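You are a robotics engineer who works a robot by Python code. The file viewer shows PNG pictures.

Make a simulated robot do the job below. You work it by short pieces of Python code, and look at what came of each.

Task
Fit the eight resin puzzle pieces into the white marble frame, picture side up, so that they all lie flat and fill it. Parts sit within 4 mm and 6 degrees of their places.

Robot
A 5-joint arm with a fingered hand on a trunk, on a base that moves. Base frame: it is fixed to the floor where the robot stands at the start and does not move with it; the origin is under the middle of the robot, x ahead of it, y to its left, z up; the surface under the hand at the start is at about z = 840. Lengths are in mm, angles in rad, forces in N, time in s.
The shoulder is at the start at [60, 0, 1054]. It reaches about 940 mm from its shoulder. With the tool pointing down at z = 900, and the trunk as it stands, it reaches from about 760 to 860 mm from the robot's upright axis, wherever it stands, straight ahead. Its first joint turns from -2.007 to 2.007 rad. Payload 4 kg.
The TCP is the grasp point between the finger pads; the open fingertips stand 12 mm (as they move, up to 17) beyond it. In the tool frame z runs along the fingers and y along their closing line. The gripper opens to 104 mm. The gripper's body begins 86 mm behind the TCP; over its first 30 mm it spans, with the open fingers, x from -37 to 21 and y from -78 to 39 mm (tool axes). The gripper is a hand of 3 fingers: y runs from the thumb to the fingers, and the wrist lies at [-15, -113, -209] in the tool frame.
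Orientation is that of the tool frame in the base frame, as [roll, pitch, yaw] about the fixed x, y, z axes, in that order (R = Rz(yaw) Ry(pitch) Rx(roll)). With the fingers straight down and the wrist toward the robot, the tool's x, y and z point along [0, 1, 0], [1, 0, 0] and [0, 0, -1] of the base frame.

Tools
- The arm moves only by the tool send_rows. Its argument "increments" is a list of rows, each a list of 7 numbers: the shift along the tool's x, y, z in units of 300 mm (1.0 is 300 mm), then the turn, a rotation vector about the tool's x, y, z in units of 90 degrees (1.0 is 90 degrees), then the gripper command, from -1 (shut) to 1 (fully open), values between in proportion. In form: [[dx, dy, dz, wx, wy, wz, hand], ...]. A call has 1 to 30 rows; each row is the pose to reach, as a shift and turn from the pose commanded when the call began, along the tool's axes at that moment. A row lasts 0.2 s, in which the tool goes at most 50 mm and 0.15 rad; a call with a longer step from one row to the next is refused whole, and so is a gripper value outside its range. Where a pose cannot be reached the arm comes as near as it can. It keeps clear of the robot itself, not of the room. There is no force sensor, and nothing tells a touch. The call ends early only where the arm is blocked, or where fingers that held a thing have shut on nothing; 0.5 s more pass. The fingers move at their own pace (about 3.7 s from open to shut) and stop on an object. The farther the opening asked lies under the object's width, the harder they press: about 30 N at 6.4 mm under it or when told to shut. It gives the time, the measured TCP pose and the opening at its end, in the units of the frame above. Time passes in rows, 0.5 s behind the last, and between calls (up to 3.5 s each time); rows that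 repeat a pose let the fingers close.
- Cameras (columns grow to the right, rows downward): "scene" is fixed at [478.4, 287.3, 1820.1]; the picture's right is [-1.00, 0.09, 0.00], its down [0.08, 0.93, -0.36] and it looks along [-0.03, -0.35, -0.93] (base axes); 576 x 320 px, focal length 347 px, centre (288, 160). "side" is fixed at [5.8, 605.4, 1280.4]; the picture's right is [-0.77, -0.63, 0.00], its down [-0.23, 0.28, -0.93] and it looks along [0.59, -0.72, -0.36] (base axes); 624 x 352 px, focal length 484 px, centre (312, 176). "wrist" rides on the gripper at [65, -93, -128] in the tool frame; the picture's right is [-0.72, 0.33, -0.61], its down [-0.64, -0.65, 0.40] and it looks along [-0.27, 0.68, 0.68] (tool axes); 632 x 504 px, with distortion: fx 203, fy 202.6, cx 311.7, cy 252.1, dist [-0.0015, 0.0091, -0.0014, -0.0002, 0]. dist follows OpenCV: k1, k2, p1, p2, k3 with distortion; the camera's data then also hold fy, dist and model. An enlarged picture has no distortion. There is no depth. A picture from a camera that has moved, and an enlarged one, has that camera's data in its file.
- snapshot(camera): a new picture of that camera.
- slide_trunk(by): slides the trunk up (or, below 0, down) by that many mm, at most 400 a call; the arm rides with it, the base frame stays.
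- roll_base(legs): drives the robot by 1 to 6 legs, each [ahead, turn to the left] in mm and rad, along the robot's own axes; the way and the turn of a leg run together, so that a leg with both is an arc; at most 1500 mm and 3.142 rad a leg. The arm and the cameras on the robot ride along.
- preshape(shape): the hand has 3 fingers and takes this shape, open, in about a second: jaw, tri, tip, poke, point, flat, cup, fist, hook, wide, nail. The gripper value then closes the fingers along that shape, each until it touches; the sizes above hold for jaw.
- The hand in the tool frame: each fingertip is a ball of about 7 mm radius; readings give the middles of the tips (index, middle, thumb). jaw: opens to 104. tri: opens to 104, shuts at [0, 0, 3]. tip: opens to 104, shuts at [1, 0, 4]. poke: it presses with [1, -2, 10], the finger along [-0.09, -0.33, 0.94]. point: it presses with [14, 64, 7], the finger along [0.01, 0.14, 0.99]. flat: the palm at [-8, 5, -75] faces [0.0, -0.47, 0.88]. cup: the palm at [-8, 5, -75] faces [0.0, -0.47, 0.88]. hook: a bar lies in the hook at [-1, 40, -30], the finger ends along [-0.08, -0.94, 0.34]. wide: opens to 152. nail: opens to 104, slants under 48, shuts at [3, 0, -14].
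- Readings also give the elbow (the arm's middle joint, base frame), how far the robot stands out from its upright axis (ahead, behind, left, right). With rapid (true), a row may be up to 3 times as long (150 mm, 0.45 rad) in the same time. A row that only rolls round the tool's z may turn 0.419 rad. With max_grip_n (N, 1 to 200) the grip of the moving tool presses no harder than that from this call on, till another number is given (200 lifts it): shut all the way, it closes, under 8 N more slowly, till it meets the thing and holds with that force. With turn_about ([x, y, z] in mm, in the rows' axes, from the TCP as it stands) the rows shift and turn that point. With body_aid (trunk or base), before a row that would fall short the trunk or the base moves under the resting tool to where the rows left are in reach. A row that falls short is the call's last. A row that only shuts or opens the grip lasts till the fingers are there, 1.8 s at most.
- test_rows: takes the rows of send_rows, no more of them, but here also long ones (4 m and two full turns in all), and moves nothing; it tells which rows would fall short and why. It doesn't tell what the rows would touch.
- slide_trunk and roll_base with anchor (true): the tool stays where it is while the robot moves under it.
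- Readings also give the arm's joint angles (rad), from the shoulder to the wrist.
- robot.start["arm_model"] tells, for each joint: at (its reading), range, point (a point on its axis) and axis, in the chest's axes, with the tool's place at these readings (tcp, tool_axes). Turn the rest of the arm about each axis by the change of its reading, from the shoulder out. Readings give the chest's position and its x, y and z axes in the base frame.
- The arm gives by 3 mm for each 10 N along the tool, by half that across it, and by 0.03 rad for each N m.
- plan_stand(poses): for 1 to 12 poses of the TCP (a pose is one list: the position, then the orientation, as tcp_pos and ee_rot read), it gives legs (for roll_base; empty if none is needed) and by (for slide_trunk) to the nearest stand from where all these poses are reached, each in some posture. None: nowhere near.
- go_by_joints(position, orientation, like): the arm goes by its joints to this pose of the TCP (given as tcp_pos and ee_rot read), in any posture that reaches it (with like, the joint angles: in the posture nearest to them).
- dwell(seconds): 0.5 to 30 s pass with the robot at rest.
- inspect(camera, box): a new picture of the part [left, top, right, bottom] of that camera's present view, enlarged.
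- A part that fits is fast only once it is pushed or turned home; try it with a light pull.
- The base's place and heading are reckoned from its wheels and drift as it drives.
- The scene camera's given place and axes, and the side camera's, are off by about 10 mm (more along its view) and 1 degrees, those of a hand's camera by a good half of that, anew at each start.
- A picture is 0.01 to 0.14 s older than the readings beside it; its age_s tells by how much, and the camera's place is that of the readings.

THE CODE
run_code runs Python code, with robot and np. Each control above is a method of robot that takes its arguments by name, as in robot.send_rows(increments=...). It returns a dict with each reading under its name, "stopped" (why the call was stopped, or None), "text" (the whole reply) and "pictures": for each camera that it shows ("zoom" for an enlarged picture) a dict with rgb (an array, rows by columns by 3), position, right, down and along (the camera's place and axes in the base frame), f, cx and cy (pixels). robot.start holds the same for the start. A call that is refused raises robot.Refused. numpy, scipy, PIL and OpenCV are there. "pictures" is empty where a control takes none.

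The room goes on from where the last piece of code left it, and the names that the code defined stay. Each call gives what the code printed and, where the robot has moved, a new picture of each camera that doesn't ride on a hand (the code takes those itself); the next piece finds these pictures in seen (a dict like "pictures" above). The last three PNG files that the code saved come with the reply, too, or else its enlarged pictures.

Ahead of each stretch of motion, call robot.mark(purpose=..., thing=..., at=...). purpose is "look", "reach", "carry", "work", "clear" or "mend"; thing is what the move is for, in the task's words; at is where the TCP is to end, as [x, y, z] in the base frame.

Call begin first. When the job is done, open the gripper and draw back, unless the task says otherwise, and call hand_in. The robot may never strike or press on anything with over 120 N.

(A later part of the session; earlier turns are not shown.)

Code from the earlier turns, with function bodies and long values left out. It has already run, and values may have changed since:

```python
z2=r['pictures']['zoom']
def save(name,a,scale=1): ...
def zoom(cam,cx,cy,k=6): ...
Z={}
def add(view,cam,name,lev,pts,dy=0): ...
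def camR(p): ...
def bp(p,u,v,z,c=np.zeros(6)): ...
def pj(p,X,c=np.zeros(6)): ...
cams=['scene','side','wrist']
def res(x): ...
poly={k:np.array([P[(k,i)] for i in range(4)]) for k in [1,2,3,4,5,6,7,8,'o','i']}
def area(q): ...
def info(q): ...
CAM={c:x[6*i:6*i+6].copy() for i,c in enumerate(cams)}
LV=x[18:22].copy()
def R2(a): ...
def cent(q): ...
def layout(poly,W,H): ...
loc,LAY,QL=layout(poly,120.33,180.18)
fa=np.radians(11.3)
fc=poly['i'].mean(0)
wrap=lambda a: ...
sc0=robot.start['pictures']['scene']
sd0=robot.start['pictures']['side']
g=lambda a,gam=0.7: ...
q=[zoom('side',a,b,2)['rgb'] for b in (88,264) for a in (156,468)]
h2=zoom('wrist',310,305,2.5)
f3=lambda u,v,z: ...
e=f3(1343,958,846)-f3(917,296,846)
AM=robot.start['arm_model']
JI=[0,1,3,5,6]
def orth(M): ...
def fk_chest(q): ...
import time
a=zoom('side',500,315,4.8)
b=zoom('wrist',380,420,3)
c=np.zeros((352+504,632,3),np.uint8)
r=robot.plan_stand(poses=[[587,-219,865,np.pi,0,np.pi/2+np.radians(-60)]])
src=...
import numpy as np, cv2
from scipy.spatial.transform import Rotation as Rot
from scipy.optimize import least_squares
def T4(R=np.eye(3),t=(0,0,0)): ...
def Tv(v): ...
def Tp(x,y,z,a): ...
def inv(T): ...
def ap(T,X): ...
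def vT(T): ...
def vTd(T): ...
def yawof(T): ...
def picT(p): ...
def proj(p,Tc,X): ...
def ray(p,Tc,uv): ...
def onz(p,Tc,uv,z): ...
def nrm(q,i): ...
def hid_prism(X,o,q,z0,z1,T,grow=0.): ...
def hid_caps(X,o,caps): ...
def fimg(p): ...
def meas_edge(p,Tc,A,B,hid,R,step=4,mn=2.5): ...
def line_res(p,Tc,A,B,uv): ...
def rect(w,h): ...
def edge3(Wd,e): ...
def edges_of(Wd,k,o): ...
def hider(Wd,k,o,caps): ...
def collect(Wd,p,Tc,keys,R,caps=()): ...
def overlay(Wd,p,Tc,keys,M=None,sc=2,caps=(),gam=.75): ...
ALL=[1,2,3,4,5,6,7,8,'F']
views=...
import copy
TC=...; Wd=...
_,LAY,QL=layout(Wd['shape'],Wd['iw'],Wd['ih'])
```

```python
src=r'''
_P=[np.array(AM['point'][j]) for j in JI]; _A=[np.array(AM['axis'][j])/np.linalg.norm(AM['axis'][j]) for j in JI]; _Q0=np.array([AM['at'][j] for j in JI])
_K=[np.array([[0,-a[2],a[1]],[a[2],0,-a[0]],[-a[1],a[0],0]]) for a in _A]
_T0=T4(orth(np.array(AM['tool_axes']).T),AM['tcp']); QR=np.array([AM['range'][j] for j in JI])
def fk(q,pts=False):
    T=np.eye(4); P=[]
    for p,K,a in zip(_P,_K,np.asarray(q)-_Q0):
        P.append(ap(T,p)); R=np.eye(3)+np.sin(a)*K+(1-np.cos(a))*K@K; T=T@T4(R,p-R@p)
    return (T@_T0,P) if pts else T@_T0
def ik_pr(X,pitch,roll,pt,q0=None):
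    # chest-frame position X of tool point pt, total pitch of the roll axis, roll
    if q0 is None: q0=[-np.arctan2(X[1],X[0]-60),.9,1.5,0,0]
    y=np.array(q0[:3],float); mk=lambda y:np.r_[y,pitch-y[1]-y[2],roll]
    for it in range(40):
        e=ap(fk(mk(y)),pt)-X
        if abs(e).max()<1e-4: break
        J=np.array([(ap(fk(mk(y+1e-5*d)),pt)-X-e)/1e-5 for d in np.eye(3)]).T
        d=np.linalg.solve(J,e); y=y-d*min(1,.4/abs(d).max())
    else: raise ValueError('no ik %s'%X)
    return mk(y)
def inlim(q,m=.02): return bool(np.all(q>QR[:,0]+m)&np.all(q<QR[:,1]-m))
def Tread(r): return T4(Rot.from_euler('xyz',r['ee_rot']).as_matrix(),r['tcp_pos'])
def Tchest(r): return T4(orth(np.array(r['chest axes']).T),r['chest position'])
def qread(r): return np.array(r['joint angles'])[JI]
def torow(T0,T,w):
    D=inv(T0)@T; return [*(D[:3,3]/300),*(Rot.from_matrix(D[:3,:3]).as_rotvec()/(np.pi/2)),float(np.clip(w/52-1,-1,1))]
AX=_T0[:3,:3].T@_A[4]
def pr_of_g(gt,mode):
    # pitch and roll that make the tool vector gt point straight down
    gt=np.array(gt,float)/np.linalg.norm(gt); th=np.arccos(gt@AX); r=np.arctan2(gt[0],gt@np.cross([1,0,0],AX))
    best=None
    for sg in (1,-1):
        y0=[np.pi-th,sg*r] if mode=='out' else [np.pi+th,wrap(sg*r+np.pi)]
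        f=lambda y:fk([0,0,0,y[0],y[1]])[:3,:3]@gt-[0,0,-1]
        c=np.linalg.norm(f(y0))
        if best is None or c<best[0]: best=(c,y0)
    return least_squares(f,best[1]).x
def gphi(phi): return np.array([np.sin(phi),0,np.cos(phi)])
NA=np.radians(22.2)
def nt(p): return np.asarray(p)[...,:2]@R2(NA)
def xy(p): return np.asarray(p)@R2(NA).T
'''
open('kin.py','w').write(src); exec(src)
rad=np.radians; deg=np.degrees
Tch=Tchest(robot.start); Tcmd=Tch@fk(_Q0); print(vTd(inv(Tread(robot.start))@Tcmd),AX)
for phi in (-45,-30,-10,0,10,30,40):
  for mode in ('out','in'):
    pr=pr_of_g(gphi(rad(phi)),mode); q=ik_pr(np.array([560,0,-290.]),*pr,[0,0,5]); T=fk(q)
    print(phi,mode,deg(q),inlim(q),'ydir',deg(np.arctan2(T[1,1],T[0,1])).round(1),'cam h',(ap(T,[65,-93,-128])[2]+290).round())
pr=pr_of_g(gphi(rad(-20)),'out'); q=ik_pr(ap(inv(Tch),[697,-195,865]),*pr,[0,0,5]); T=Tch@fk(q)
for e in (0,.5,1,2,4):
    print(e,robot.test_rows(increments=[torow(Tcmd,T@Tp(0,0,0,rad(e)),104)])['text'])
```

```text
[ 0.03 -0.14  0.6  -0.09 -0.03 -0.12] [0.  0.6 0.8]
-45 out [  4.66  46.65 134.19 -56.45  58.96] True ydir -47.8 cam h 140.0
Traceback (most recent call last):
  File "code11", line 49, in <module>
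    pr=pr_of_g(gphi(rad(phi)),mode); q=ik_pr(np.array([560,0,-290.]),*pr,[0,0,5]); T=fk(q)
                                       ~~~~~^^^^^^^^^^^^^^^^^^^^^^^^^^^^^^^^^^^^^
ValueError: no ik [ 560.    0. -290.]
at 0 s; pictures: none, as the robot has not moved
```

```python
for phi in (-45,-30,-20,-10,0,10,20,30,40):
  for mode in ('out','in'):
    try:
        pr=pr_of_g(gphi(rad(phi)),mode); q=ik_pr(np.array([540,0,-290.]),*pr,[0,0,5]); T=fk(q)
        print(phi,mode,deg(q),inlim(q),'ydir',deg(np.arctan2(T[1,1],T[0,1])).round(1),'cam h',(ap(T,[65,-93,-128])[2]+290).round())
    except ValueError as e: print(phi,mode,e)
pr=pr_of_g(gphi(rad(-20)),'out'); q=ik_pr(ap(inv(Tch),[697,-195,865]),*pr,[0,0,5]); T=Tch@fk(q)
for e in (0,.5,1,2,4):
    print(e,robot.test_rows(increments=[torow(Tcmd,T@Tp(0,0,0,rad(e)),104)])['text'])
```

```text
-45 out [  4.86  46.39 137.53 -59.54  58.96] True ydir -48.0 cam h 140.0
-45 in [  -4.86   86.56   31.26  117.8  -121.04] False ydir 141.7 cam h 140.0
-30 out [  4.48  39.73 134.66 -40.63  43.81] True ydir -38.0 cam h 148.0
-30 in [  -4.48   71.66   55.33   99.26 -136.18] True ydir 150.9 cam h 148.0
-20 out [  3.92  37.34 131.75 -30.45  31.17] True ydir -28.3 cam h 147.0
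-20 in [  -3.92   65.4    64.99   90.99 -148.83] True ydir 159.5 cam h 147.0
-10 out [  3.03  36.22 129.04 -23.4   16.33] True ydir -16.0 cam h 142.0
-10 in [  -3.02   61.19   71.42   85.54 -163.66] True ydir 170.0 cam h 142.0
0 out [  1.81  35.84 127.53 -20.37   0.01] True ydir -1.8 cam h 133.0
0 in [  -1.81   59.22   74.38   83.41 -179.99] False ydir -178.2 cam h 133.0
10 out [  0.45  35.81 127.86 -21.81 -16.32] True ydir 12.5 cam h 120.0
10 in [ -0.45  59.64  73.61  84.89 163.68] True ydir -166.6 cam h 120.0
20 out [ -0.82  36.23 129.86 -27.46 -31.16] True ydir 25.2 cam h 103.0
20 in [  0.82  62.37  69.31  89.7  148.84] True ydir -156.4 cam h 103.0
30 out [ -1.86  37.56 132.71 -36.51 -43.81] True ydir 35.4 cam h 83.0
30 in [  1.86  67.17  61.86  97.22 136.2 ] True ydir -148.3 cam h 83.0
40 out [ -2.66  40.29 135.49 -48.06 -54.35] True ydir 43.1 cam h 60.0
40 in [  2.66  73.97  51.28 107.04 125.66] True ydir -142.2 cam h 60.0
0 every row is in reach
fingertips at the last pose, as now bent (base frame): [[742.0, -232.0, 869.0], [732.0, -244.0, 862.0], [654.0, -155.0, 868.0]]
0.5 every row is in reach
fingertips at the last pose, as now bent (base frame): [[742.0, -232.0, 869.0], [731.0, -244.0, 862.0], [654.0, -154.0, 868.0]]
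1 every row is in reach
fingertips at the last pose, as now bent (base frame): [[741.0, -233.0, 869.0], [731.0, -245.0, 862.0], [655.0, -154.0, 868.0]]
2 every row is in reach
fingertips at the last pose, as now bent (base frame): [[741.0, -234.0, 868.0], [730.0, -245.0, 861.0], [655.0, -153.0, 868.0]]
4 every row is in reach
fingertips at the last pose, as now bent (base frame): [[739.0, -235.0, 868.0], [728.0, -246.0, 861.0], [657.0, -152.0, 869.0]]
at 0 s; pictures: scene, side
```

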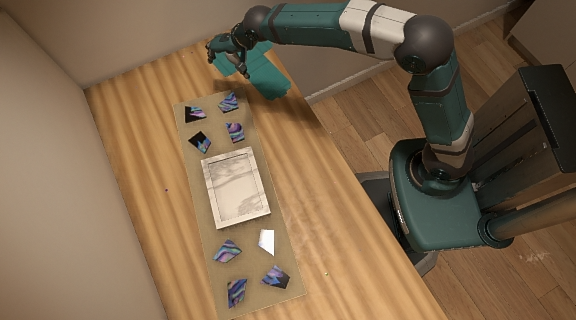

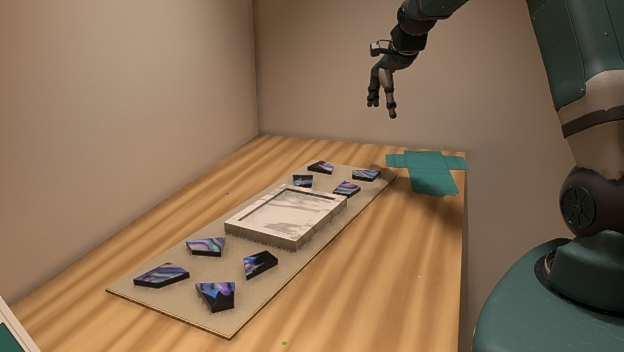

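```python
src=r'''
RES=.5
def ortho(p,Tc,To,z,hw,hh,hid=None):
    u,v=np.meshgrid(np.arange(-hw,hw+.01,RES),np.arange(-hh,hh+.01,RES)); X=ap(To,np.stack([u,v,np.full(u.shape,z)],-1))
    m=(proj(p,Tc,X)-.5).astype(np.float32); H,W=p['rgb'].shape[:2]
    c=m[m.shape[0]//2,m.shape[1]//2]; s=np.linalg.norm(m[m.shape[0]//2+1,m.shape[1]//2+1]-c)/1.41
    im=fimg(p) if s<1.6 else cv2.GaussianBlur(fimg(p),(0,0),min(s*.45,5))
    t=cv2.remap(im,m[...,0],m[...,1],cv2.INTER_LINEAR); ok=(m[...,0]>1)&(m[...,0]<W-2)&(m[...,1]>1)&(m[...,1]<H-2)
    if hid is not None:
        h=hid(X[::3,::3]); ok&=~np.repeat(np.repeat(h,3,0),3,1)[:ok.shape[0],:ok.shape[1]]
    return t,ok,u,v
def mktex(k,p,Tc,caps=()):
    if k=='F':
        t,ok,u,v=ortho(p,Tc,Wd['T'][k],Wd['fh'],82,112); return t,ok&((abs(u)>Wd['iw']/2-1)|(abs(v)>Wd['ih']/2-1))
    t,ok,u,v=ortho(p,Tc,Wd['T'][k],Wd['th']-.2,48,48,hider(Wd,k,Tc[:3,3],caps)); q=Wd['shape'][k]
    for i in range(4): ok&=(np.stack([u,v],-1)-q[i])@nrm(q,i)<-.7
    return t,ok
def ncc(I,Mi,T,Mt):
    Mi=Mi.astype(np.float32);Mt=Mt.astype(np.float32); c=lambda a,b:cv2.matchTemplate(a,b,cv2.TM_CCORR).astype(float)
    N=np.maximum(c(Mi,Mt),1); num=0;a=0;b=0
    for ch in range(3):
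        i=(I[...,ch]-90)*Mi/50; t=(T[...,ch]-90)*Mt/50; si=c(i,Mt); st=c(Mi,t)
        num=num+c(i,t)-si*st/N; a=a+c(i*i,Mt)-si*si/N; b=b+c(Mi,t*t)-st*st/N
    return np.where(N>(.08 if T.shape[0]>300 else .25)*Mt.sum(),num/np.sqrt(np.maximum(a*b,1e-6)),-1)
def match(k,p,Tc,S=10,angs=(0,),caps=()):
    T,Mt=TEX[k]; hh,hw=(np.array(Mt.shape)-1)/2*RES; z=Wd['fh'] if k=='F' else Wd['th']-.2
    I,Mi,_,_=ortho(p,Tc,Wd['T'][k],z,hw+S,hh+S,hider(Wd,k,Tc[:3,3],caps) if k=='F' else (lambda X:hid_caps(X,Tc[:3,3],caps))); best=(-2,0,0,0)
    for a in angs:
        A=cv2.getRotationMatrix2D((hw/RES,hh/RES),-float(a),1); sz=Mt.shape[::-1]
        C=ncc(I,Mi,cv2.warpAffine(T,A,sz),cv2.warpAffine(Mt.astype(np.float32),A,sz)>.99); j,i=np.unravel_index(C.argmax(),C.shape)
        if C[j,i]>best[0]: best=(C[j,i],i*RES-S,j*RES-S,a)
    return best
def handcaps(Tt,tips):
    i,m,t=[np.array(a,float) for a in tips]; A=np.array
    C=[(t,(t+A([4,-42,-92]))/2+[0,-7,0],9.5,15),((t+A([4,-42,-92]))/2+[0,-7,0],A([4,-42,-92.]),16,21),(A([-2,-42,-112.]),A([0,15,-88.]),27,25)]
    for f,x in ((i,10),(m,-13)):
        kn=A([x,18,-82.]); mid=f*.6+kn*.4+[0,7,0]; C+=[(f,mid,9.5,15),(mid,kn,15,15)]
    return [(ap(Tt,a),ap(Tt,b),ra,rb) for a,b,ra,rb in C]
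def armcaps():
    Tt=toolM(); _,P=fk(qread(ST['r']),True); B=ST['B']@Tchest(ST['r']); P=[ap(B,p) for p in P]
    return handcaps(Tt,ST['r']['fingertips'])+[(ap(Tt,[-5,-45,-115]),P[3],42,48),(P[3],P[2],55,65),(P[2],P[1],70,75),(ap(Tt,[65,-97,-135]),ap(Tt,[10,-85,-150]),24,20)]
def pts_of(k):
    q=rect(Wd['ow'],Wd['oh']) if k=='F' else Wd['shape'][k]; h=Wd['fh'] if k=='F' else Wd['th']
    return ap(Wd['T'][k],np.r_[np.c_[q,np.zeros(4)],np.c_[q,np.full(4,h)]])
def shot(cam,Tc,X,marg=8,kmax=6):
    p0=robot.start['pictures'][cam]; H,W=p0['rgb'].shape[:2]
    if ap(inv(Tc),X)[:,2].min()<15: return None
    u=proj(p0,Tc,X); lo=np.maximum(u.min(0)-marg,0); hi=np.minimum(u.max(0)+marg,[W,H])
    if (hi-lo).min()<2*marg+3: return None
    k=max(1.01,min(kmax,W/(hi-lo)[0],H/(hi-lo)[1])); h=np.array([W,H])/k/2; c=np.clip((lo+hi)/2,h,[W,H]-h)
    return zoom(cam,float(c[0]),float(c[1]),float(k))
def toolM(): return ST['Tt'] if ST.get('Tt') is not None else ST['B']@Tread(ST['r'])
def fit_cam(pics,Tc,keys,caps,Rs=(5,3,2),sig=(3,.01)):
    T0=Tc.copy(); w0=1/np.repeat(sig,3)
    for R in Rs:
        MM=[(p,collect(Wd,p,Tc,keys,R,caps)) for p in pics]
        rs=lambda x:np.r_[np.concatenate([line_res(p,T,*edge3(Wd,e),uv)*w for T in [Tc@Tv(x)] for p,M in MM for e,uv,w in M]),vT(inv(T0)@Tc@Tv(x))*w0*.3]
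        s=least_squares(rs,np.zeros(6),loss='cauchy',f_scale=R/5,x_scale=[1,1,1,.004,.004,.004]); Tc=Tc@Tv(s.x)
    return Tc,np.median(abs(s.fun)),len(s.fun)
def locate(keys,S=10,sig=(4,.008),log=True,verbose=True):
    Tt=ST['B']@Tread(ST['r']); Tc=Tt@ST['X']; caps=handcaps(Tt,ST['r']['fingertips']); pics={}; C=[]
    if ST.get('held'): Wd['T'][ST['held']]=Tt@ST['G']
    for k in keys:
        if k==ST.get('held') or np.linalg.norm(Wd['T'][k][:3,3]-Tc[:3,3])>ST.get('far',330)+(80 if k=='F' else 0): continue
        p=shot('wrist',Tc,pts_of(k))
        if p is None: continue
        c,dx,dy,_=match(k,p,Tc,S,caps=caps); z=Wd['fh'] if k=='F' else Wd['th']
        if verbose: print(' m',k,round(c,2),dx,dy,end=';')
        if c>(.5 if k=='F' else .7): C.append((p,ap(Wd['T'][k],[0,0,z]),proj(p,Tc,ap(Wd['T'][k],[dx,dy,z])),.3 if k=='F' else 1))
        if c>.7 or k=='F': pics[k]=p
    def rs(x):
        T=Tc@Tv(x); return np.concatenate([(proj(p,T,X)-u)/p['f']*ap(inv(T),X)[2]/.5*w for p,X,u,w in C]+[x/np.repeat(sig,3)])
    T1=Tc@Tv(least_squares(rs,np.zeros(6)).x); Tt1=T1@inv(ST['X'])
    if ST.get('held'): Wd['T'][ST['held']]=Tt1@ST['G']
    T2,md,n=fit_cam(list(pics.values()),T1,list(pics),handcaps(Tt1,ST['r']['fingertips']))
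    ST['Tc']=T2; ST['Tt']=T2@inv(ST['X']); ST['pics']=pics; ST['caps']=handcaps(ST['Tt'],ST['r']['fingertips'])
    if ST.get('held'): Wd['T'][ST['held']]=ST['Tt']@ST['G']
    if verbose: print('\n loc res %.2f n %d'%(md,n),'tool diff',ST['Tt'][:3,3]-Tt[:3,3],vTd(ST['Tt']@inv(Tt))[3:])
    if log:
        CAL[:]=[c for c in CAL if c['id']!=ST['id']]+[dict(id=ST['id'],stand=ST['stand'],r=ST['r'],Tc=T2,cmd=ST['cmd'].copy())]
    return T2
def took(r):
    ST['r']={k:v for k,v in r.items() if k!='pictures'}; ST['Tt']=None; ST['id']+=1; LOG.append(ST['r'])
    print('t',r['t'],'stopped',r['stopped'],'tcp',r['tcp_pos'],'w',r['gripper_width'],'tips',r['fingertips'])
    return r
'''
open('loc.py','w').write(src); exec(src)
TEX={k:mktex(k,Z[v],TC['side' if k==6 else 'scene']) for k,v in {1:'A',2:'A',3:'B',4:'B',5:'C',6:'sC',7:'D',8:'D'}.items()}
TEX['F']=mktex('F',z2,TC['scene'])
Xn=inv(Tread(robot.start))@picT(robot.start['pictures']['wrist']); print(Xn)
CAL=[];LOG=[]; W0=copy.deepcopy(Wd)
ST=dict(r={k:v for k,v in robot.start.items() if k!='pictures'},B=np.eye(4),X=Xn.copy(),stand=0,id=0,cmd=Tcmd.copy(),far=600,w=104,q=_Q0.copy())
t0=time.time(); locate(ALL); print(time.time()-t0, vTd(inv(TC['wrist'])@ST['Tc']))
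def showmask(p,Tc,caps,sc=1.5):
    H,W=p['rgb'].shape[:2]; u,v=np.meshgrid(np.arange(0,W,2)+1,np.arange(0,H,2)+1); X=Tc[:3,3]+ray(p,Tc,np.stack([u,v],-1))*2000
    h=np.repeat(np.repeat(hid_caps(X,Tc[:3,3],caps),2,0),2,1); im=g(p['rgb']); im[h,0]=np.minimum(255,im[h,0]+50); return im
Tt=Tread(ST['r']); im=showmask(h2,Tt@Xn,handcaps(Tt,ST['r']['fingertips'])).astype(np.uint8)
for t in ST['r']['fingertips']:
    u=proj(h2,Xn,np.array(t)); cv2.circle(im,(int(u[0]),int(u[1])),int(7*h2['f']/ap(inv(Xn),t)[2]),(0,255,0),1)
save('a.png',im,1.5)
```

```text
[[  -0.72   -0.64   -0.27   65.37]
 [   0.33   -0.65    0.69  -91.75]
 [  -0.62    0.4     0.68 -127.59]
 [   0.      0.      0.      1.  ]]
 m 1 1.0 2.5 -5.0; m 2 0.99 1.0 -5.0; m 3 1.0 2.0 -3.0; m 4 0.95 0.5 -3.0;
 loc res 0.12 n 1252 tool diff [-0.23  3.46 -4.14] [ 0.21 -0.13  0.09]
5.467607498168945 [-0.09  0.04 -0.09  0.02  0.02 -0.01]
at 0 s; pictures: a.png
```

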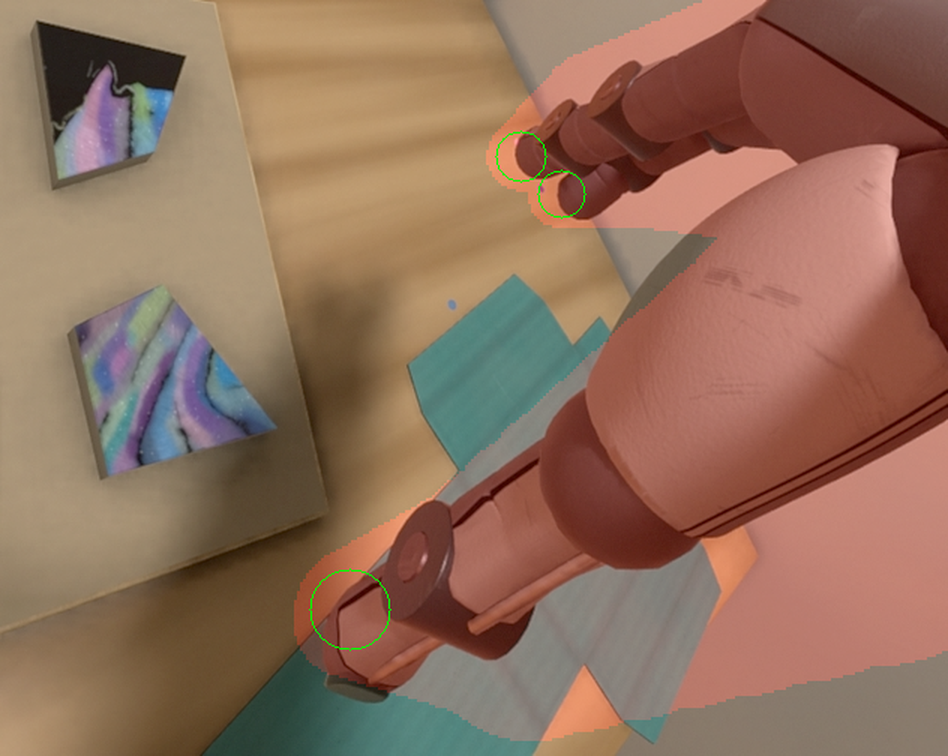

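```python
ST['r']['camT']=picT(robot.start['pictures']['wrist'])
_took=took
def took(r):
    _took(r); ST['wp']=robot.snapshot(camera='wrist')['pictures']['wrist']; ST['r']['camT']=picT(ST['wp']); return r
robot.mark(purpose='reach',thing='resin puzzle piece',at=[581,-342,1120])
r=took(robot.preshape(shape='tip'))
r=took(robot.slide_trunk(by=100)); print(r['text'])
ST['cmd']=Tp(0,0,100,0)@ST['cmd']
locate(ALL)
for c in CAL: print(vTd(inv(c['cmd'])@Tread(c['r'])),vTd(inv(c['cmd'])@c['r']['camT']),vTd(inv(Tread(c['r']))@c['r']['camT']),c['Tc'][:3,3])
h2=zoom('wrist',310,305,2.5); save('a.png',g(h2['rgb']),1.5)
```

```text
t 0.9 stopped None tcp [581.4, -342.2, 1020.2] w 102.9 tips [[0.3, 58.2, 3.4], [-8.8, -3.1, -42.3], [-0.4, -58.0, 2.5]]
t 2.7 stopped None tcp [581.2, -343.0, 1118.3] w 103.7 tips [[0.7, 58.0, 2.1], [-9.1, -2.4, -47.1], [-0.1, -60.5, 1.6]]
t: 2.7
tcp_pos: [581.2, -343.0, 1118.3]
ee_rot: [-3.139, 0.002, 0.967]
gripper_width: 103.7
shape: tip
fingertips: [[0.7, 58.0, 2.1], [-9.1, -2.4, -47.1], [-0.1, -60.5, 1.6]]
joint angles: [0.606, 0.426, 0.0, 1.592, 0.0, 0.478, -0.003]
elbow: [199.1, -99.0, 1447.3]
trunk travel left (down, up): [-667.0, 323.0]
robot x, y, heading: [-1.7, -2.9, -0.0]
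stands out: [641.0, 286.0, 326.0, 386.0]
chest position: [0.0, 0.6, 1154.2]
chest axes: [[1.0, 0.0, -0.0001], [0.0, 1.0, 0.0], [0.0001, 0.0, 1.0]]
 m 1 1.0 1.0 -5.0; m 2 0.97 -0.5 -5.0; m 3 1.0 0.5 -4.0; m 4 0.86 -0.5 -4.0; m F 0.94 -1.0 -3.0;
 loc res 0.12 n 1548 tool diff [ 0.59  3.94 -3.6 ] [ 0.18 -0.08  0.07]
[-0.03  0.14 -0.6   0.09  0.03  0.12] [  65.47  -91.28 -128.36  -38.93   47.89  134.24] [  65.37  -91.75 -127.59  -38.93   48.    134.1 ] [ 542.61 -233.27 1143.85]
[-0.8   0.43  1.2   0.15  0.03  0.12] [  65.91  -91.71 -127.46  -38.91   47.89  134.47] [  66.58  -92.59 -128.39  -38.93   48.07  134.31] [ 543.49 -233.57 1242.67]
at 3 s; pictures: scene, side, a.png
```

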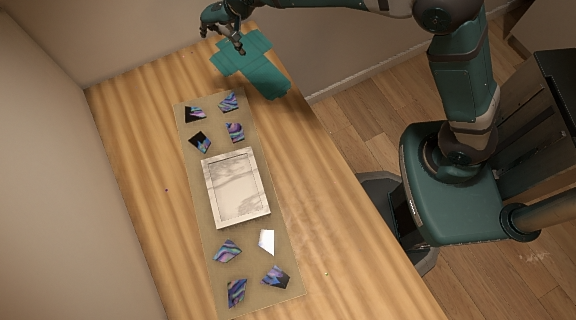

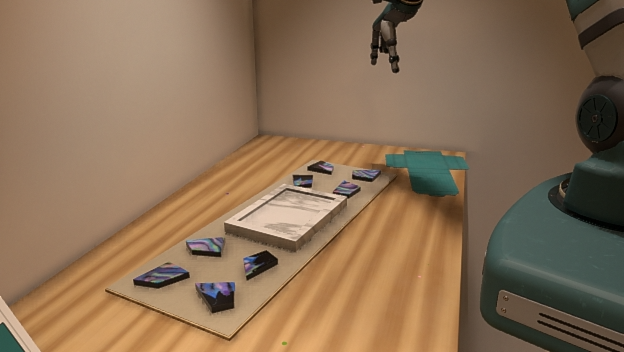

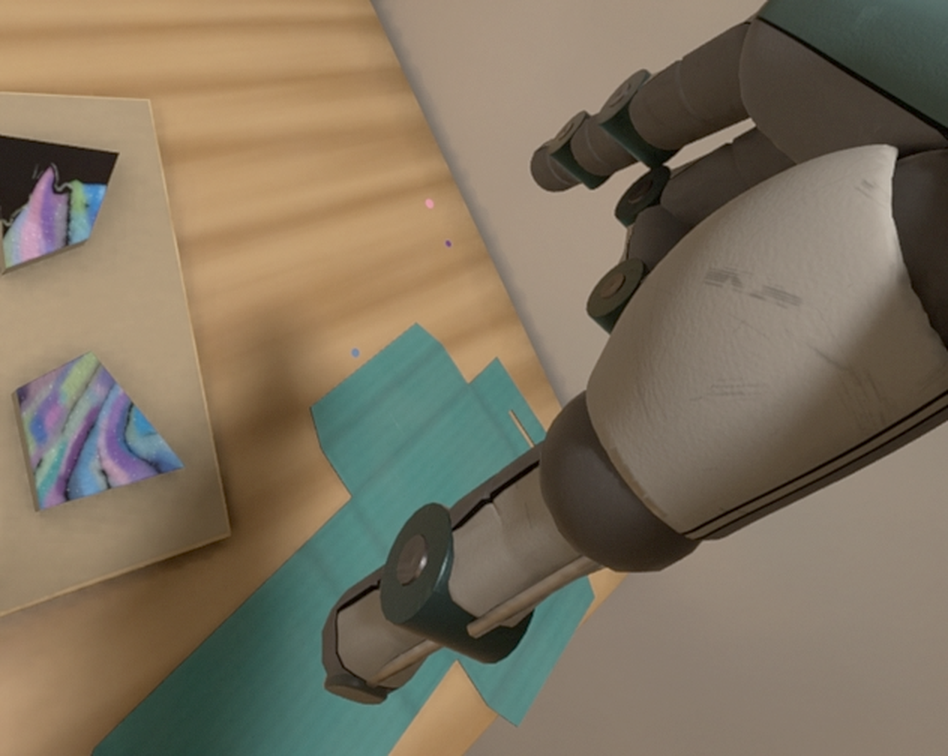

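```python
src=r'''
from scipy.special import comb
PT=np.array([0.3,0,4.])
def state_of(q,pt=None): return np.r_[ap(fk(q),PT if pt is None else pt),q[1]+q[2]+q[3],q[4]]
def bez(C,n=200):
    C=np.array(C); m=len(C)-1; s=np.linspace(0,1,n)[:,None]; return sum(comb(m,i)*s**i*(1-s)**(m-i)*C[i] for i in range(m+1))
def plan(C,v=35,om=.11,nmin=2,roll_om=None):
    S=bez([state_of(ST['q'])]+list(C)); d=np.diff(S,axis=0)
    c=np.sqrt((np.linalg.norm(d[:,:3],axis=1)/v)**2+(np.linalg.norm(d[:,3:],axis=1)/om)**2)+1e-9; c=np.r_[0,np.cumsum(c)]
    n=max(nmin,int(np.ceil(c[-1]))+2)
    while True:
        sp=np.minimum(1,np.minimum(np.arange(1,n+1),np.arange(n,0,-1))/3.); u=np.cumsum(sp)/sp.sum()*c[-1]
        Q=[];q=ST['q'];ok=True
        for a in u:
            s=np.array([np.interp(a,c,S[:,j]) for j in range(5)]); q2=ik_pr(s[:3],s[3],s[4],PT,q); dv=vT(inv(fk(q))@fk(q2)); q=q2; Q.append(q)
            if not inlim(q): raise ValueError('limit %s'%deg(q))
            if np.linalg.norm(dv[:3])>48 or np.linalg.norm(dv[3:])>.145: ok=False
        if ok: return Q
        n+=1
def run(Q,w=None,force=None):
    w=ST['w'] if w is None else w; W=np.broadcast_to(w,len(Q))
    for i in range(0,len(Q),30):
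        T0=fk(ST['q']); kw={} if force is None else dict(max_grip_n=force)
        r=robot.send_rows(increments=[torow(T0,fk(q),x) for q,x in zip(Q[i:i+30],W[i:i+30])],**kw)
        ST['q']=Q[i:i+30][-1].copy(); ST['w']=W[i:i+30][-1]; ST['cmd']=ST['ch']@fk(ST['q']); took(r)
        print('  rows',len(Q[i:i+30]),'read-cmd',np.array(r['tcp_pos'])-ST['cmd'][:3,3],'dq',deg(qread(r)-ST['q']),'chest z',r['chest position'][2])
        if r['stopped']: print(r['text']); raise RuntimeError('stopped')
    return r
'''
open('mot.py','w').write(src); exec(src)
ST['ch']=Tp(0,0,1154.2,0)
a=-_Q0[0]
Q=plan([[60+400*np.cos(a),400*np.sin(a),-110,np.pi-.1,0]])
robot.mark(purpose='look',thing='floor under the table, where the base has to drive',at=list((ST['ch']@fk(Q[-1]))[:3,3].round()))
r=run(Q); print(r['text'])
locate(ALL)
save('a.png',g(ST['wp']['rgb']),1.5)
```

```text
t 5.2 stopped None tcp [389.7, -230.7, 1047.7] w 103.7 tips [[0.7, 58.0, 2.1], [-9.1, -2.4, -47.1], [-0.1, -60.5, 1.6]]
  rows 11 read-cmd [-0.76 -1.67  0.08] dq [ 0.13 -0.23  0.17 -0.09 -0.11] chest z 1154.2
t: 5.2
tcp_pos: [389.7, -230.7, 1047.7]
ee_rot: [-2.598, 0.0, 0.926]
gripper_width: 103.7
shape: tip
fingertips: [[0.7, 58.0, 2.1], [-9.1, -2.4, -47.1], [-0.1, -60.5, 1.6]]
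joint angles: [0.646, 0.222, 0.0, 2.019, 0.0, 0.798, -0.002]
elbow: [147.9, -66.9, 1476.4]
joints allow a turn about the tool's z of: [0.0, 0.0]
trunk travel left (down, up): [-667.0, 323.0]
robot x, y, heading: [-1.7, -2.9, -0.0]
stands out: [463.0, 286.0, 326.0, 326.0]
chest position: [-0.1, 0.7, 1154.2]
chest axes: [[1.0, 0.0, 0.0], [0.0, 1.0, -0.0001], [0.0, 0.0001, 1.0]]
 m 1 1.0 4.5 -7.0; m 2 0.93 4.0 -7.0; m 3 1.0 4.0 -6.0; m 4 0.99 3.5 -6.0; m F 0.88 1.5 -4.5;
 loc res 0.22 n 2829 tool diff [-2.11  6.7  -3.52] [ 0.   -0.18 -0.15]
at 5 s; pictures: scene, side, a.png
```

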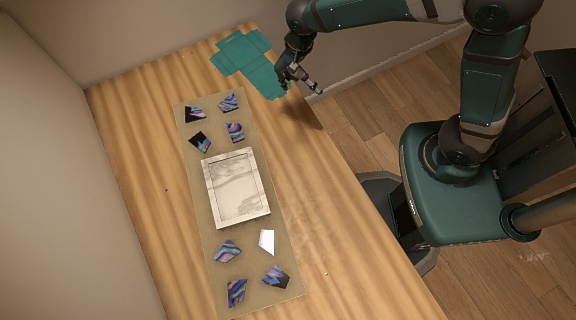

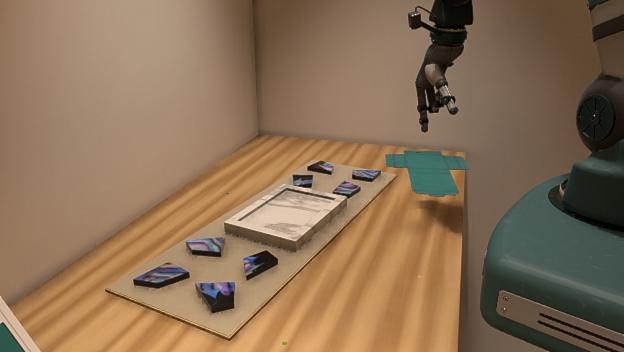

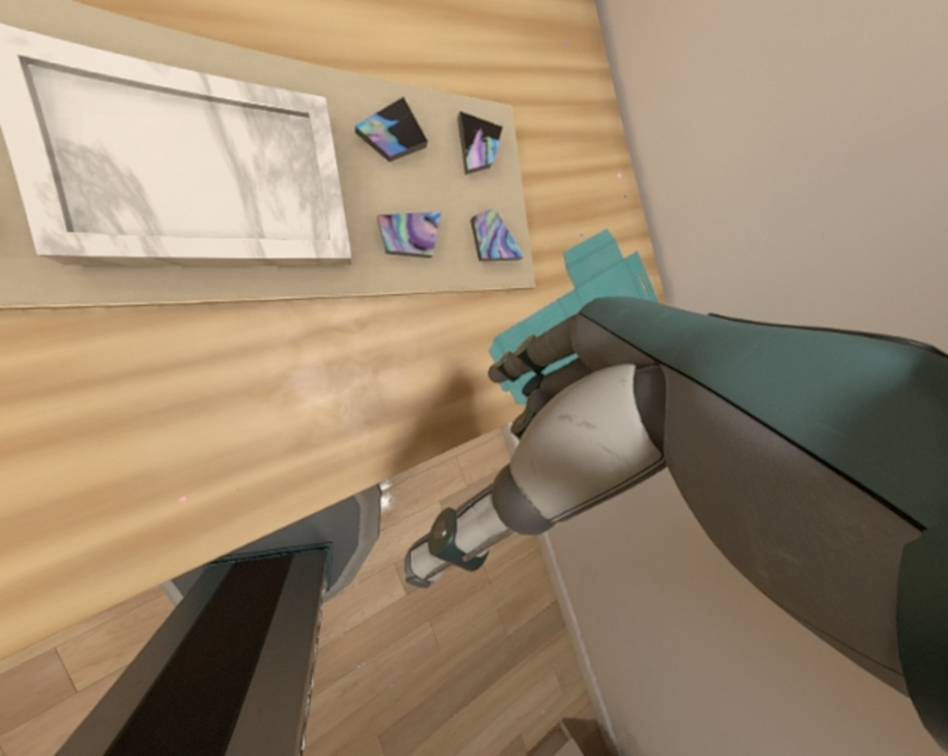

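```python
def drive(legs):
    r=took(robot.roll_base(legs=[[float(a),float(b)] for a,b in legs]))
    c=Tchest(r); ST['ch']=Tp(*c[:3,3],yawof(c)); ST['cmd']=ST['ch']@fk(ST['q']); ST['stand']+=1
    print('  base',r['robot x, y, heading'],'chest',r['chest position'],'heading',deg(yawof(c)).round(2),'read-cmd',np.array(r['tcp_pos'])-ST['cmd'][:3,3])
    if r['stopped']: print(r['text'])
    return r
robot.mark(purpose='reach',thing='resin puzzle piece (base turned along the table)',at=list((Tp(0,0,0,-1.183)@ST['cmd'])[:3,3].round()))
r=drive([[0,-1.183]]); print(r['text'])
save('a.png',g(zoom('wrist',316,252,1.01)['rgb'],.6),2)
```

```text
t 8.3 stopped None tcp [-60.4, -448.0, 1048.1] w 103.7 tips [[0.7, 58.0, 2.1], [-9.1, -2.4, -47.1], [-0.1, -60.5, 1.6]]
  base [0.1, 1.8, -1.174] chest [-0.2, 0.5, 1154.2] heading -67.19 read-cmd [-0.42  0.2   0.48]
t: 8.3
tcp_pos: [-60.4, -448.0, 1048.1]
ee_rot: [-2.598, 0.001, -0.247]
gripper_width: 103.7
shape: tip
fingertips: [[0.7, 58.0, 2.1], [-9.1, -2.4, -47.1], [-0.1, -60.5, 1.6]]
joint angles: [0.648, 0.223, 0.0, 2.018, 0.0, 0.798, -0.002]
elbow: [-3.6, -162.8, 1476.4]
trunk travel left (down, up): [-667.0, 323.0]
robot x, y, heading: [0.1, 1.8, -1.174]
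stands out: [463.0, 286.0, 326.0, 326.0]
chest position: [-0.2, 0.5, 1154.2]
chest axes: [[0.3876, -0.9218, 0.0], [0.9218, 0.3876, 0.0001], [-0.0001, -0.0001, 1.0]]
at 8 s; pictures: scene, side, a.png
```

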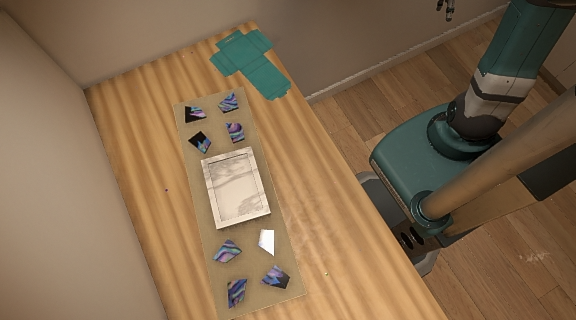

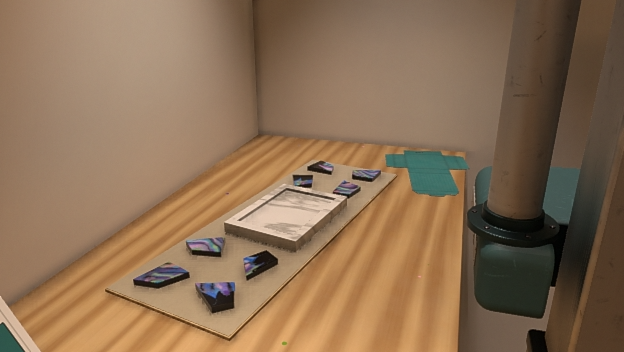

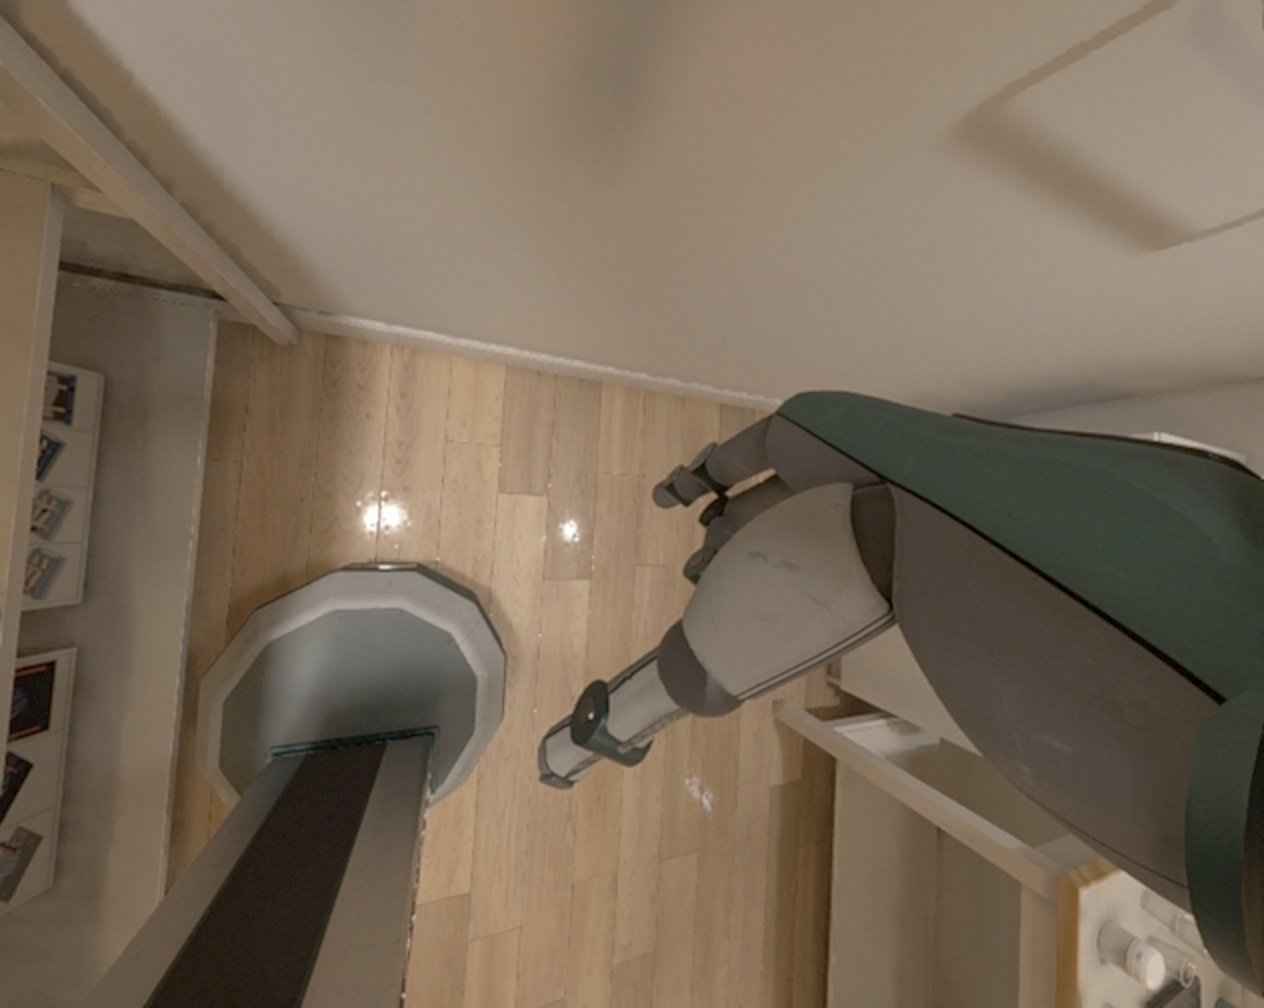

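```python
pu=zoom('wrist',316,252,1.01); Tc=picT(pu); print(nt(Tc[:3,3]),Tc[2,3])
for n,u,zs in [('leg foot',(297,345),[0]),('leg foot',(277,341),[0]),('skirt',(500,362),[0]),('shelf corner',(217,315),[0,100,150,200,250]),('shelf',(167,890),[0,100,150,200,250]),('base side',(197,720),[50,100,150,200,250]),('base front',(380,563),[50,100,150,200]),('base right',(506,680),[50,100,150,200]),('other leg',(777,705),[0]),('upper',(62,190),[400,500,600]),('leg top',(5,15),[700,800])]:
    print(n,[(z,nt(onz(pu,Tc,np.array(u)/2,z)).round().tolist()) for z in zs])
a=zoom('wrist',95,140,3.5); b=zoom('wrist',100,370,3.5)
save('a.png',g(np.vstack([a['rgb'],b['rgb']]),.6),1.5)
```

```text
[-165.64 -420.7 ] 1205.6
leg foot [(0, [231.0, -782.0])]
leg foot [(0, [270.0, -784.0])]
skirt [(0, [-233.0, -826.0])]
shelf corner [(0, [383.0, -821.0]), (100, [337.0, -788.0]), (150, [315.0, -771.0]), (200, [292.0, -754.0]), (250, [269.0, -738.0])]
shelf [(0, [384.0, 446.0]), (100, [339.0, 374.0]), (150, [316.0, 338.0]), (200, [293.0, 302.0]), (250, [270.0, 266.0])]
base side [(50, [336.0, 65.0]), (100, [314.0, 44.0]), (150, [293.0, 23.0]), (200, [271.0, 2.0]), (250, [249.0, -19.0])]
base front [(50, [17.0, -271.0]), (100, [9.0, -278.0]), (150, [1.0, -284.0]), (200, [-7.0, -291.0])]
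base right [(50, [-298.0, 37.0]), (100, [-292.0, 17.0]), (150, [-286.0, -3.0]), (200, [-280.0, -22.0])]
other leg [(0, [-1254.0, 230.0])]
upper [(400, [376.0, -823.0]), (500, [309.0, -773.0]), (600, [241.0, -723.0])]
leg top [(700, [217.0, -808.0]), (800, [141.0, -732.0])]
at 8 s; pictures: a.png
```

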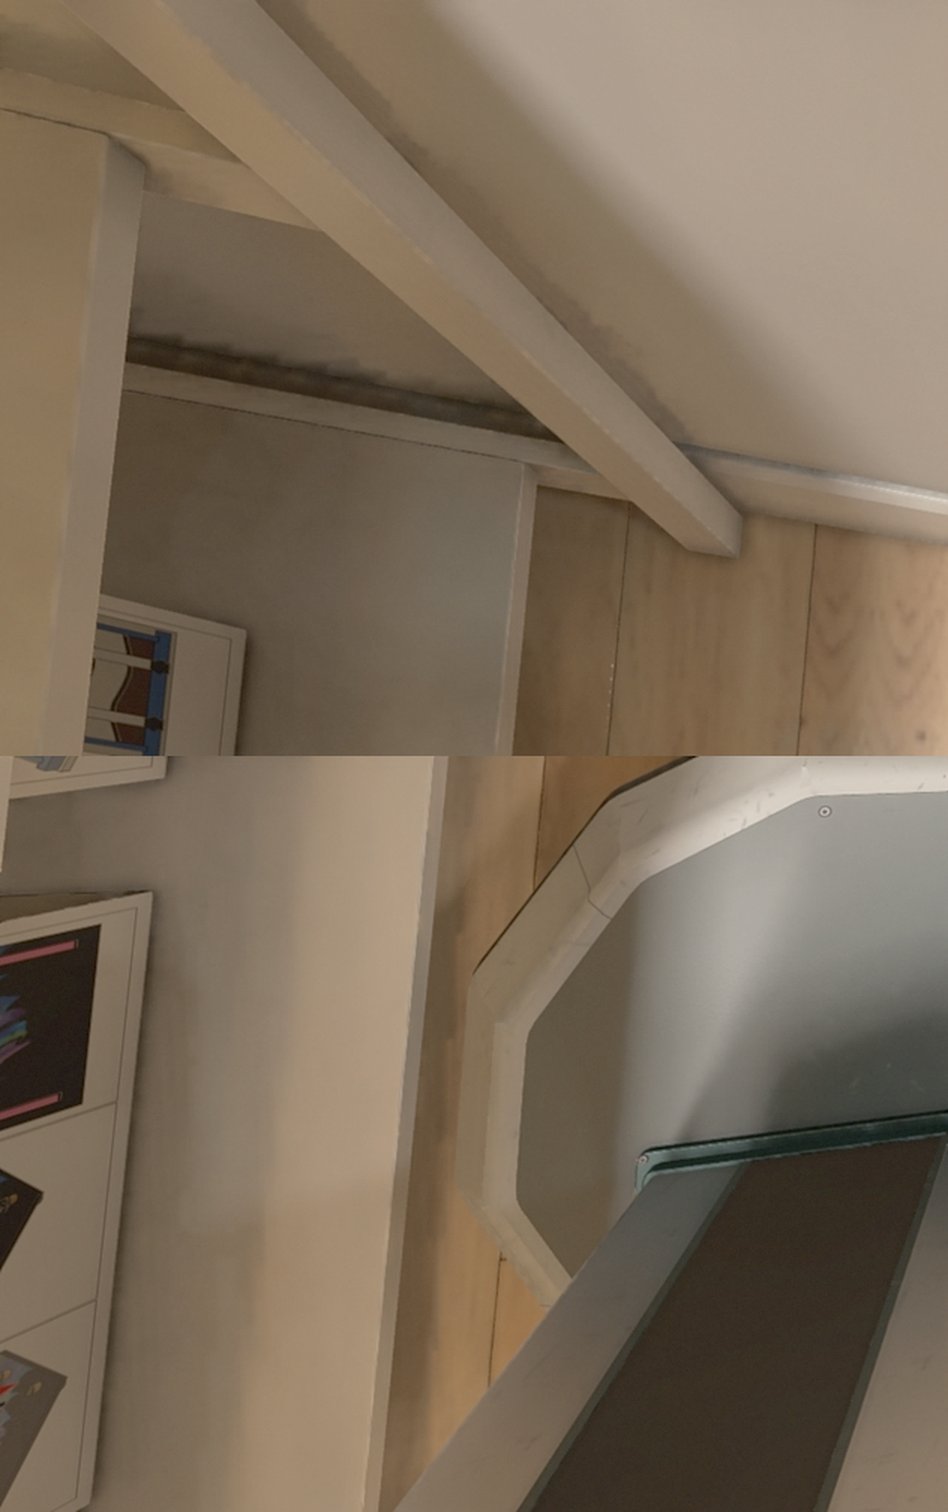

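```python
src=r'''
UE={1:(3,1),2:(2,0),3:(3,1),4:(2,0),5:(0,2),6:(0,2),7:(0,2),8:(1,3)}  # wall edge, middle edge
RB=7.2
def grasp_local(k,delta=0.,shift=.7,E=None):
    q=Wd['shape'][k]; i,j=UE[k] if E is None else E; n1,n2=nrm(q,i),nrm(q,j); d=R2(delta)@(n2-n1); d/=np.linalg.norm(d)
    wide=-(n1+n2); wide/=np.linalg.norm(wide); c=cent(q)+shift*wide
    p1=c+d*((q[i]-c)@n1)/(d@n1); p2=c+d*((q[j]-c)@n2)/(d@n2)
    mg=min(np.linalg.norm(p1-q[i]),np.linalg.norm(p1-q[(i+1)%4]),np.linalg.norm(p2-q[j]),np.linalg.norm(p2-q[(j+1)%4]))
    return p1+RB*n1,p2+RB*n2,mg
def chM(): return ST['B']@ST['ch']
def st_phi(X,phi,mode,ch=None):
    ch=chM() if ch is None else ch
    return np.r_[ap(inv(ch),X),pr_of_g(gphi(phi)+[0,ST.get('gy',0),0],mode)]
def T_of(s,ch=None):
    ch=chM() if ch is None else ch
    return ch@fk(ik_pr(s[:3],s[3],s[4],PT))
def ydir(T): return np.arctan2(T[1,1],T[0,1])
def phi_for(X,d,mode,ch=None,mod=True):
    phi=0.01
    for it in range(12):
        e=wrap(d-ydir(T_of(st_phi(X,phi,mode,ch),ch)))
        if mod: e=wrap(2*e)/2
        psi=np.clip(np.arctan(1.325*np.sin(phi))+e,-.9,.9); phi=np.arcsin(np.tan(psi)/1.325)
        if abs(e)<1e-5: break
    return phi
def grasp_world(k,T,h=8.7,**kw):
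    a,b,mg=grasp_local(k,**kw); A,B=ap(T,[[*a,h],[*b,h]]); return (A+B)/2,np.arctan2(*(B-A)[1::-1]),np.linalg.norm(B-A)-2*RB,mg
def target(k,du=0,dv=0): return Wd['T']['F']@Tp(LAY[k-1,0]+du,LAY[k-1,1]+dv,Wd['fl'],LAY[k-1,2])@Tp(*-cent(Wd['shape'][k]),0,0)
def ch_nt(n,t,h): return Tp(*xy([n,t]),chM()[2,3],rad(h)+NA)
def calib(use='mean',show=True):
    st=sorted({c['stand'] for c in CAL}); c0=np.r_[fc,Wd['zm']]
    def tool(c):
        a=vT(inv(c['cmd'])@Tread(c['r'])); b=vT(inv(c['cmd'])@c['r']['camT']@inv(XN))
        return c['cmd']@Tv((a+b)/2) if use=='mean' else c['cmd'] if use=='cmd' else Tread(c['r']) if use=='read' else c['cmd']@Tv(b)
    TT=[tool(c) for c in CAL]
    def un(x): return XN@Tv(x[:6]),{s:Tp(x[8+3*i],x[9+3*i],x[6],x[10+3*i]) for i,s in enumerate(st)}
    def er(x):
        X,B=un(x); E=[]
        for c,T in zip(CAL,TT):
            Tc=c['Tc'].copy(); Tc[:3,3]=c0+(Tc[:3,3]-c0)*(1+x[7]); A=B[c['stand']]@T; M=Tc@inv(X); E.append(np.r_[M[:3,3]-A[:3,3],vT(M@inv(A))[3:]])
        return np.array(E)
    rs=lambda x:np.r_[(er(x)/[.6,.6,.6,.002,.002,.002]).ravel(),x[:6]/[4,4,4,.008,.008,.008],x[6]/8,x[7]/.006,x[8:]/np.tile([15,15,.03],len(st))]
    s=least_squares(rs,np.zeros(8+3*len(st)),x_scale='jac'); X,B=un(s.x); sd=np.sqrt(np.diag(np.linalg.inv(s.jac.T@s.jac)))
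    if show:
        print(use,'cost %.1f'%s.cost,'X',X[:3,3],deg(s.x[3:6]),'sd',sd[:3],'dz %.2f+-%.2f scale %.4f+-%.4f'%(s.x[6],sd[6],s.x[7],sd[7]))
        if show>1: E=er(s.x); E[:,3:]=deg(E[:,3:]); print(E); print(s.x[8:].reshape(-1,3)*[1,1,57.3])
    return X,B,s.x
def rebase(T=None):
    # planar fit of odometry to the model frame from the last wrist view
    A=ST['cmd'] if T is None else T; M=ST['Tt']; a=yawof(M@inv(A)); z=ST['B'][2,3]
    B=Tp(0,0,z,a); B[:2,3]=M[:2,3]-ap(B,A[:3,3])[:2]; ST['B']=B
'''
open('gr.py','w').write(src); exec(src)
Rn=orth(np.array([[-0.72,0.33,-0.61],[-0.64,-0.65,0.40],[-0.27,0.68,0.68]]).T)
XN=T4(Rot.from_matrix([(inv(Tread(c['r']))@c['r']['camT'])[:3,:3] for c in CAL]).mean().as_matrix(),[65,-93,-128])
for u in ('cmd','read','cam','mean'): X,B,xx=calib(u,2)
ST['X']=X; ST['B']=B[0]
for k,ch in ((3,None),(7,ch_nt(5,-400,-70)),(2,ch_nt(5,-400,-70))):
    Xg,d,w,mg=grasp_world(k,Wd['T'][k]); Xp,dp,_,_=grasp_world(k,target(k))
    print(k,Xg,'w',w,'margin',mg,'phi pick',deg(phi_for(Xg,d,'out',ch)),'place',deg(phi_for(Xp,dp,'out',ch_nt(5,-400,-70))))
h2=zoom('wrist',310,305,2.5); im=g(h2['rgb']).astype(np.uint8)
for t in ST['r']['fingertips']:
    u=proj(h2,X,np.array(t)); cv2.circle(im,(int(u[0]),int(u[1])),int(7*h2['f']/ap(inv(X),t)[2]),(0,255,0),1)
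save('a.png',im,1.5)
```

```text
cmd cost 7.3 X [  64.58  -91.26 -121.66] [ 0.02 -0.09  0.11] sd [3.06 2.65 1.72] dz 2.37+-2.81 scale 0.0010+-0.0044
[[-0.19  0.08  0.58  0.07  0.06  0.04]
 [ 0.44 -0.24 -0.58  0.07  0.16  0.02]
 [-0.25  0.17  0.   -0.18 -0.2  -0.05]]
[[-0.5   2.72  0.09]]
read cost 4.4 X [  64.9   -91.32 -122.62] [ 0.2  -0.14 -0.11] sd [3.07 2.64 1.72] dz 0.06+-2.81 scale -0.0034+-0.0044
[[-0.45 -0.5  -0.08  0.07 -0.    0.07]
 [ 0.37 -0.02  0.13  0.04  0.05  0.05]
 [ 0.08  0.53 -0.05 -0.16 -0.02 -0.06]]
[[ 0.46  5.98 -0.11]]
cam cost 6.3 X [  64.8   -92.22 -123.04] [ 0.15 -0.12 -0.04] sd [3.07 2.64 1.72] dz 0.54+-2.81 scale -0.0007+-0.0044
[[-0.57  0.2   0.16  0.14 -0.06 -0.06]
 [ 0.4  -0.8  -0.13  0.05  0.09  0.11]
 [ 0.17  0.61 -0.03 -0.19 -0.02  0.04]]
[[-0.53  3.86 -0.01]]
mean cost 4.5 X [  64.85  -91.77 -122.83] [ 0.17 -0.13 -0.07] sd [3.07 2.64 1.72] dz 0.30+-2.81 scale -0.0021+-0.0044
[[-0.51 -0.15  0.04  0.11 -0.03  0.01]
 [ 0.39 -0.41  0.    0.04  0.07  0.08]
 [ 0.12  0.57 -0.04 -0.17 -0.02 -0.01]]
[[-0.04  4.92 -0.06]]
3 [ 695.81 -195.67  860.81] w 60.383891449934346 margin 19.287154828672172 phi pick -21.733516665574484 place -7.073282059294813
7 [606.78 246.29 860.81] w 55.53423719971253 margin 12.955208916253275 phi pick 46.3237375014776 place -9.069433315883147
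2 [ 607.42 -320.4   860.81] w 59.092512747713876 margin 10.729885432225421 phi pick 7.8475013006309196 place -34.17143072442719
at 8 s; pictures: a.png
```

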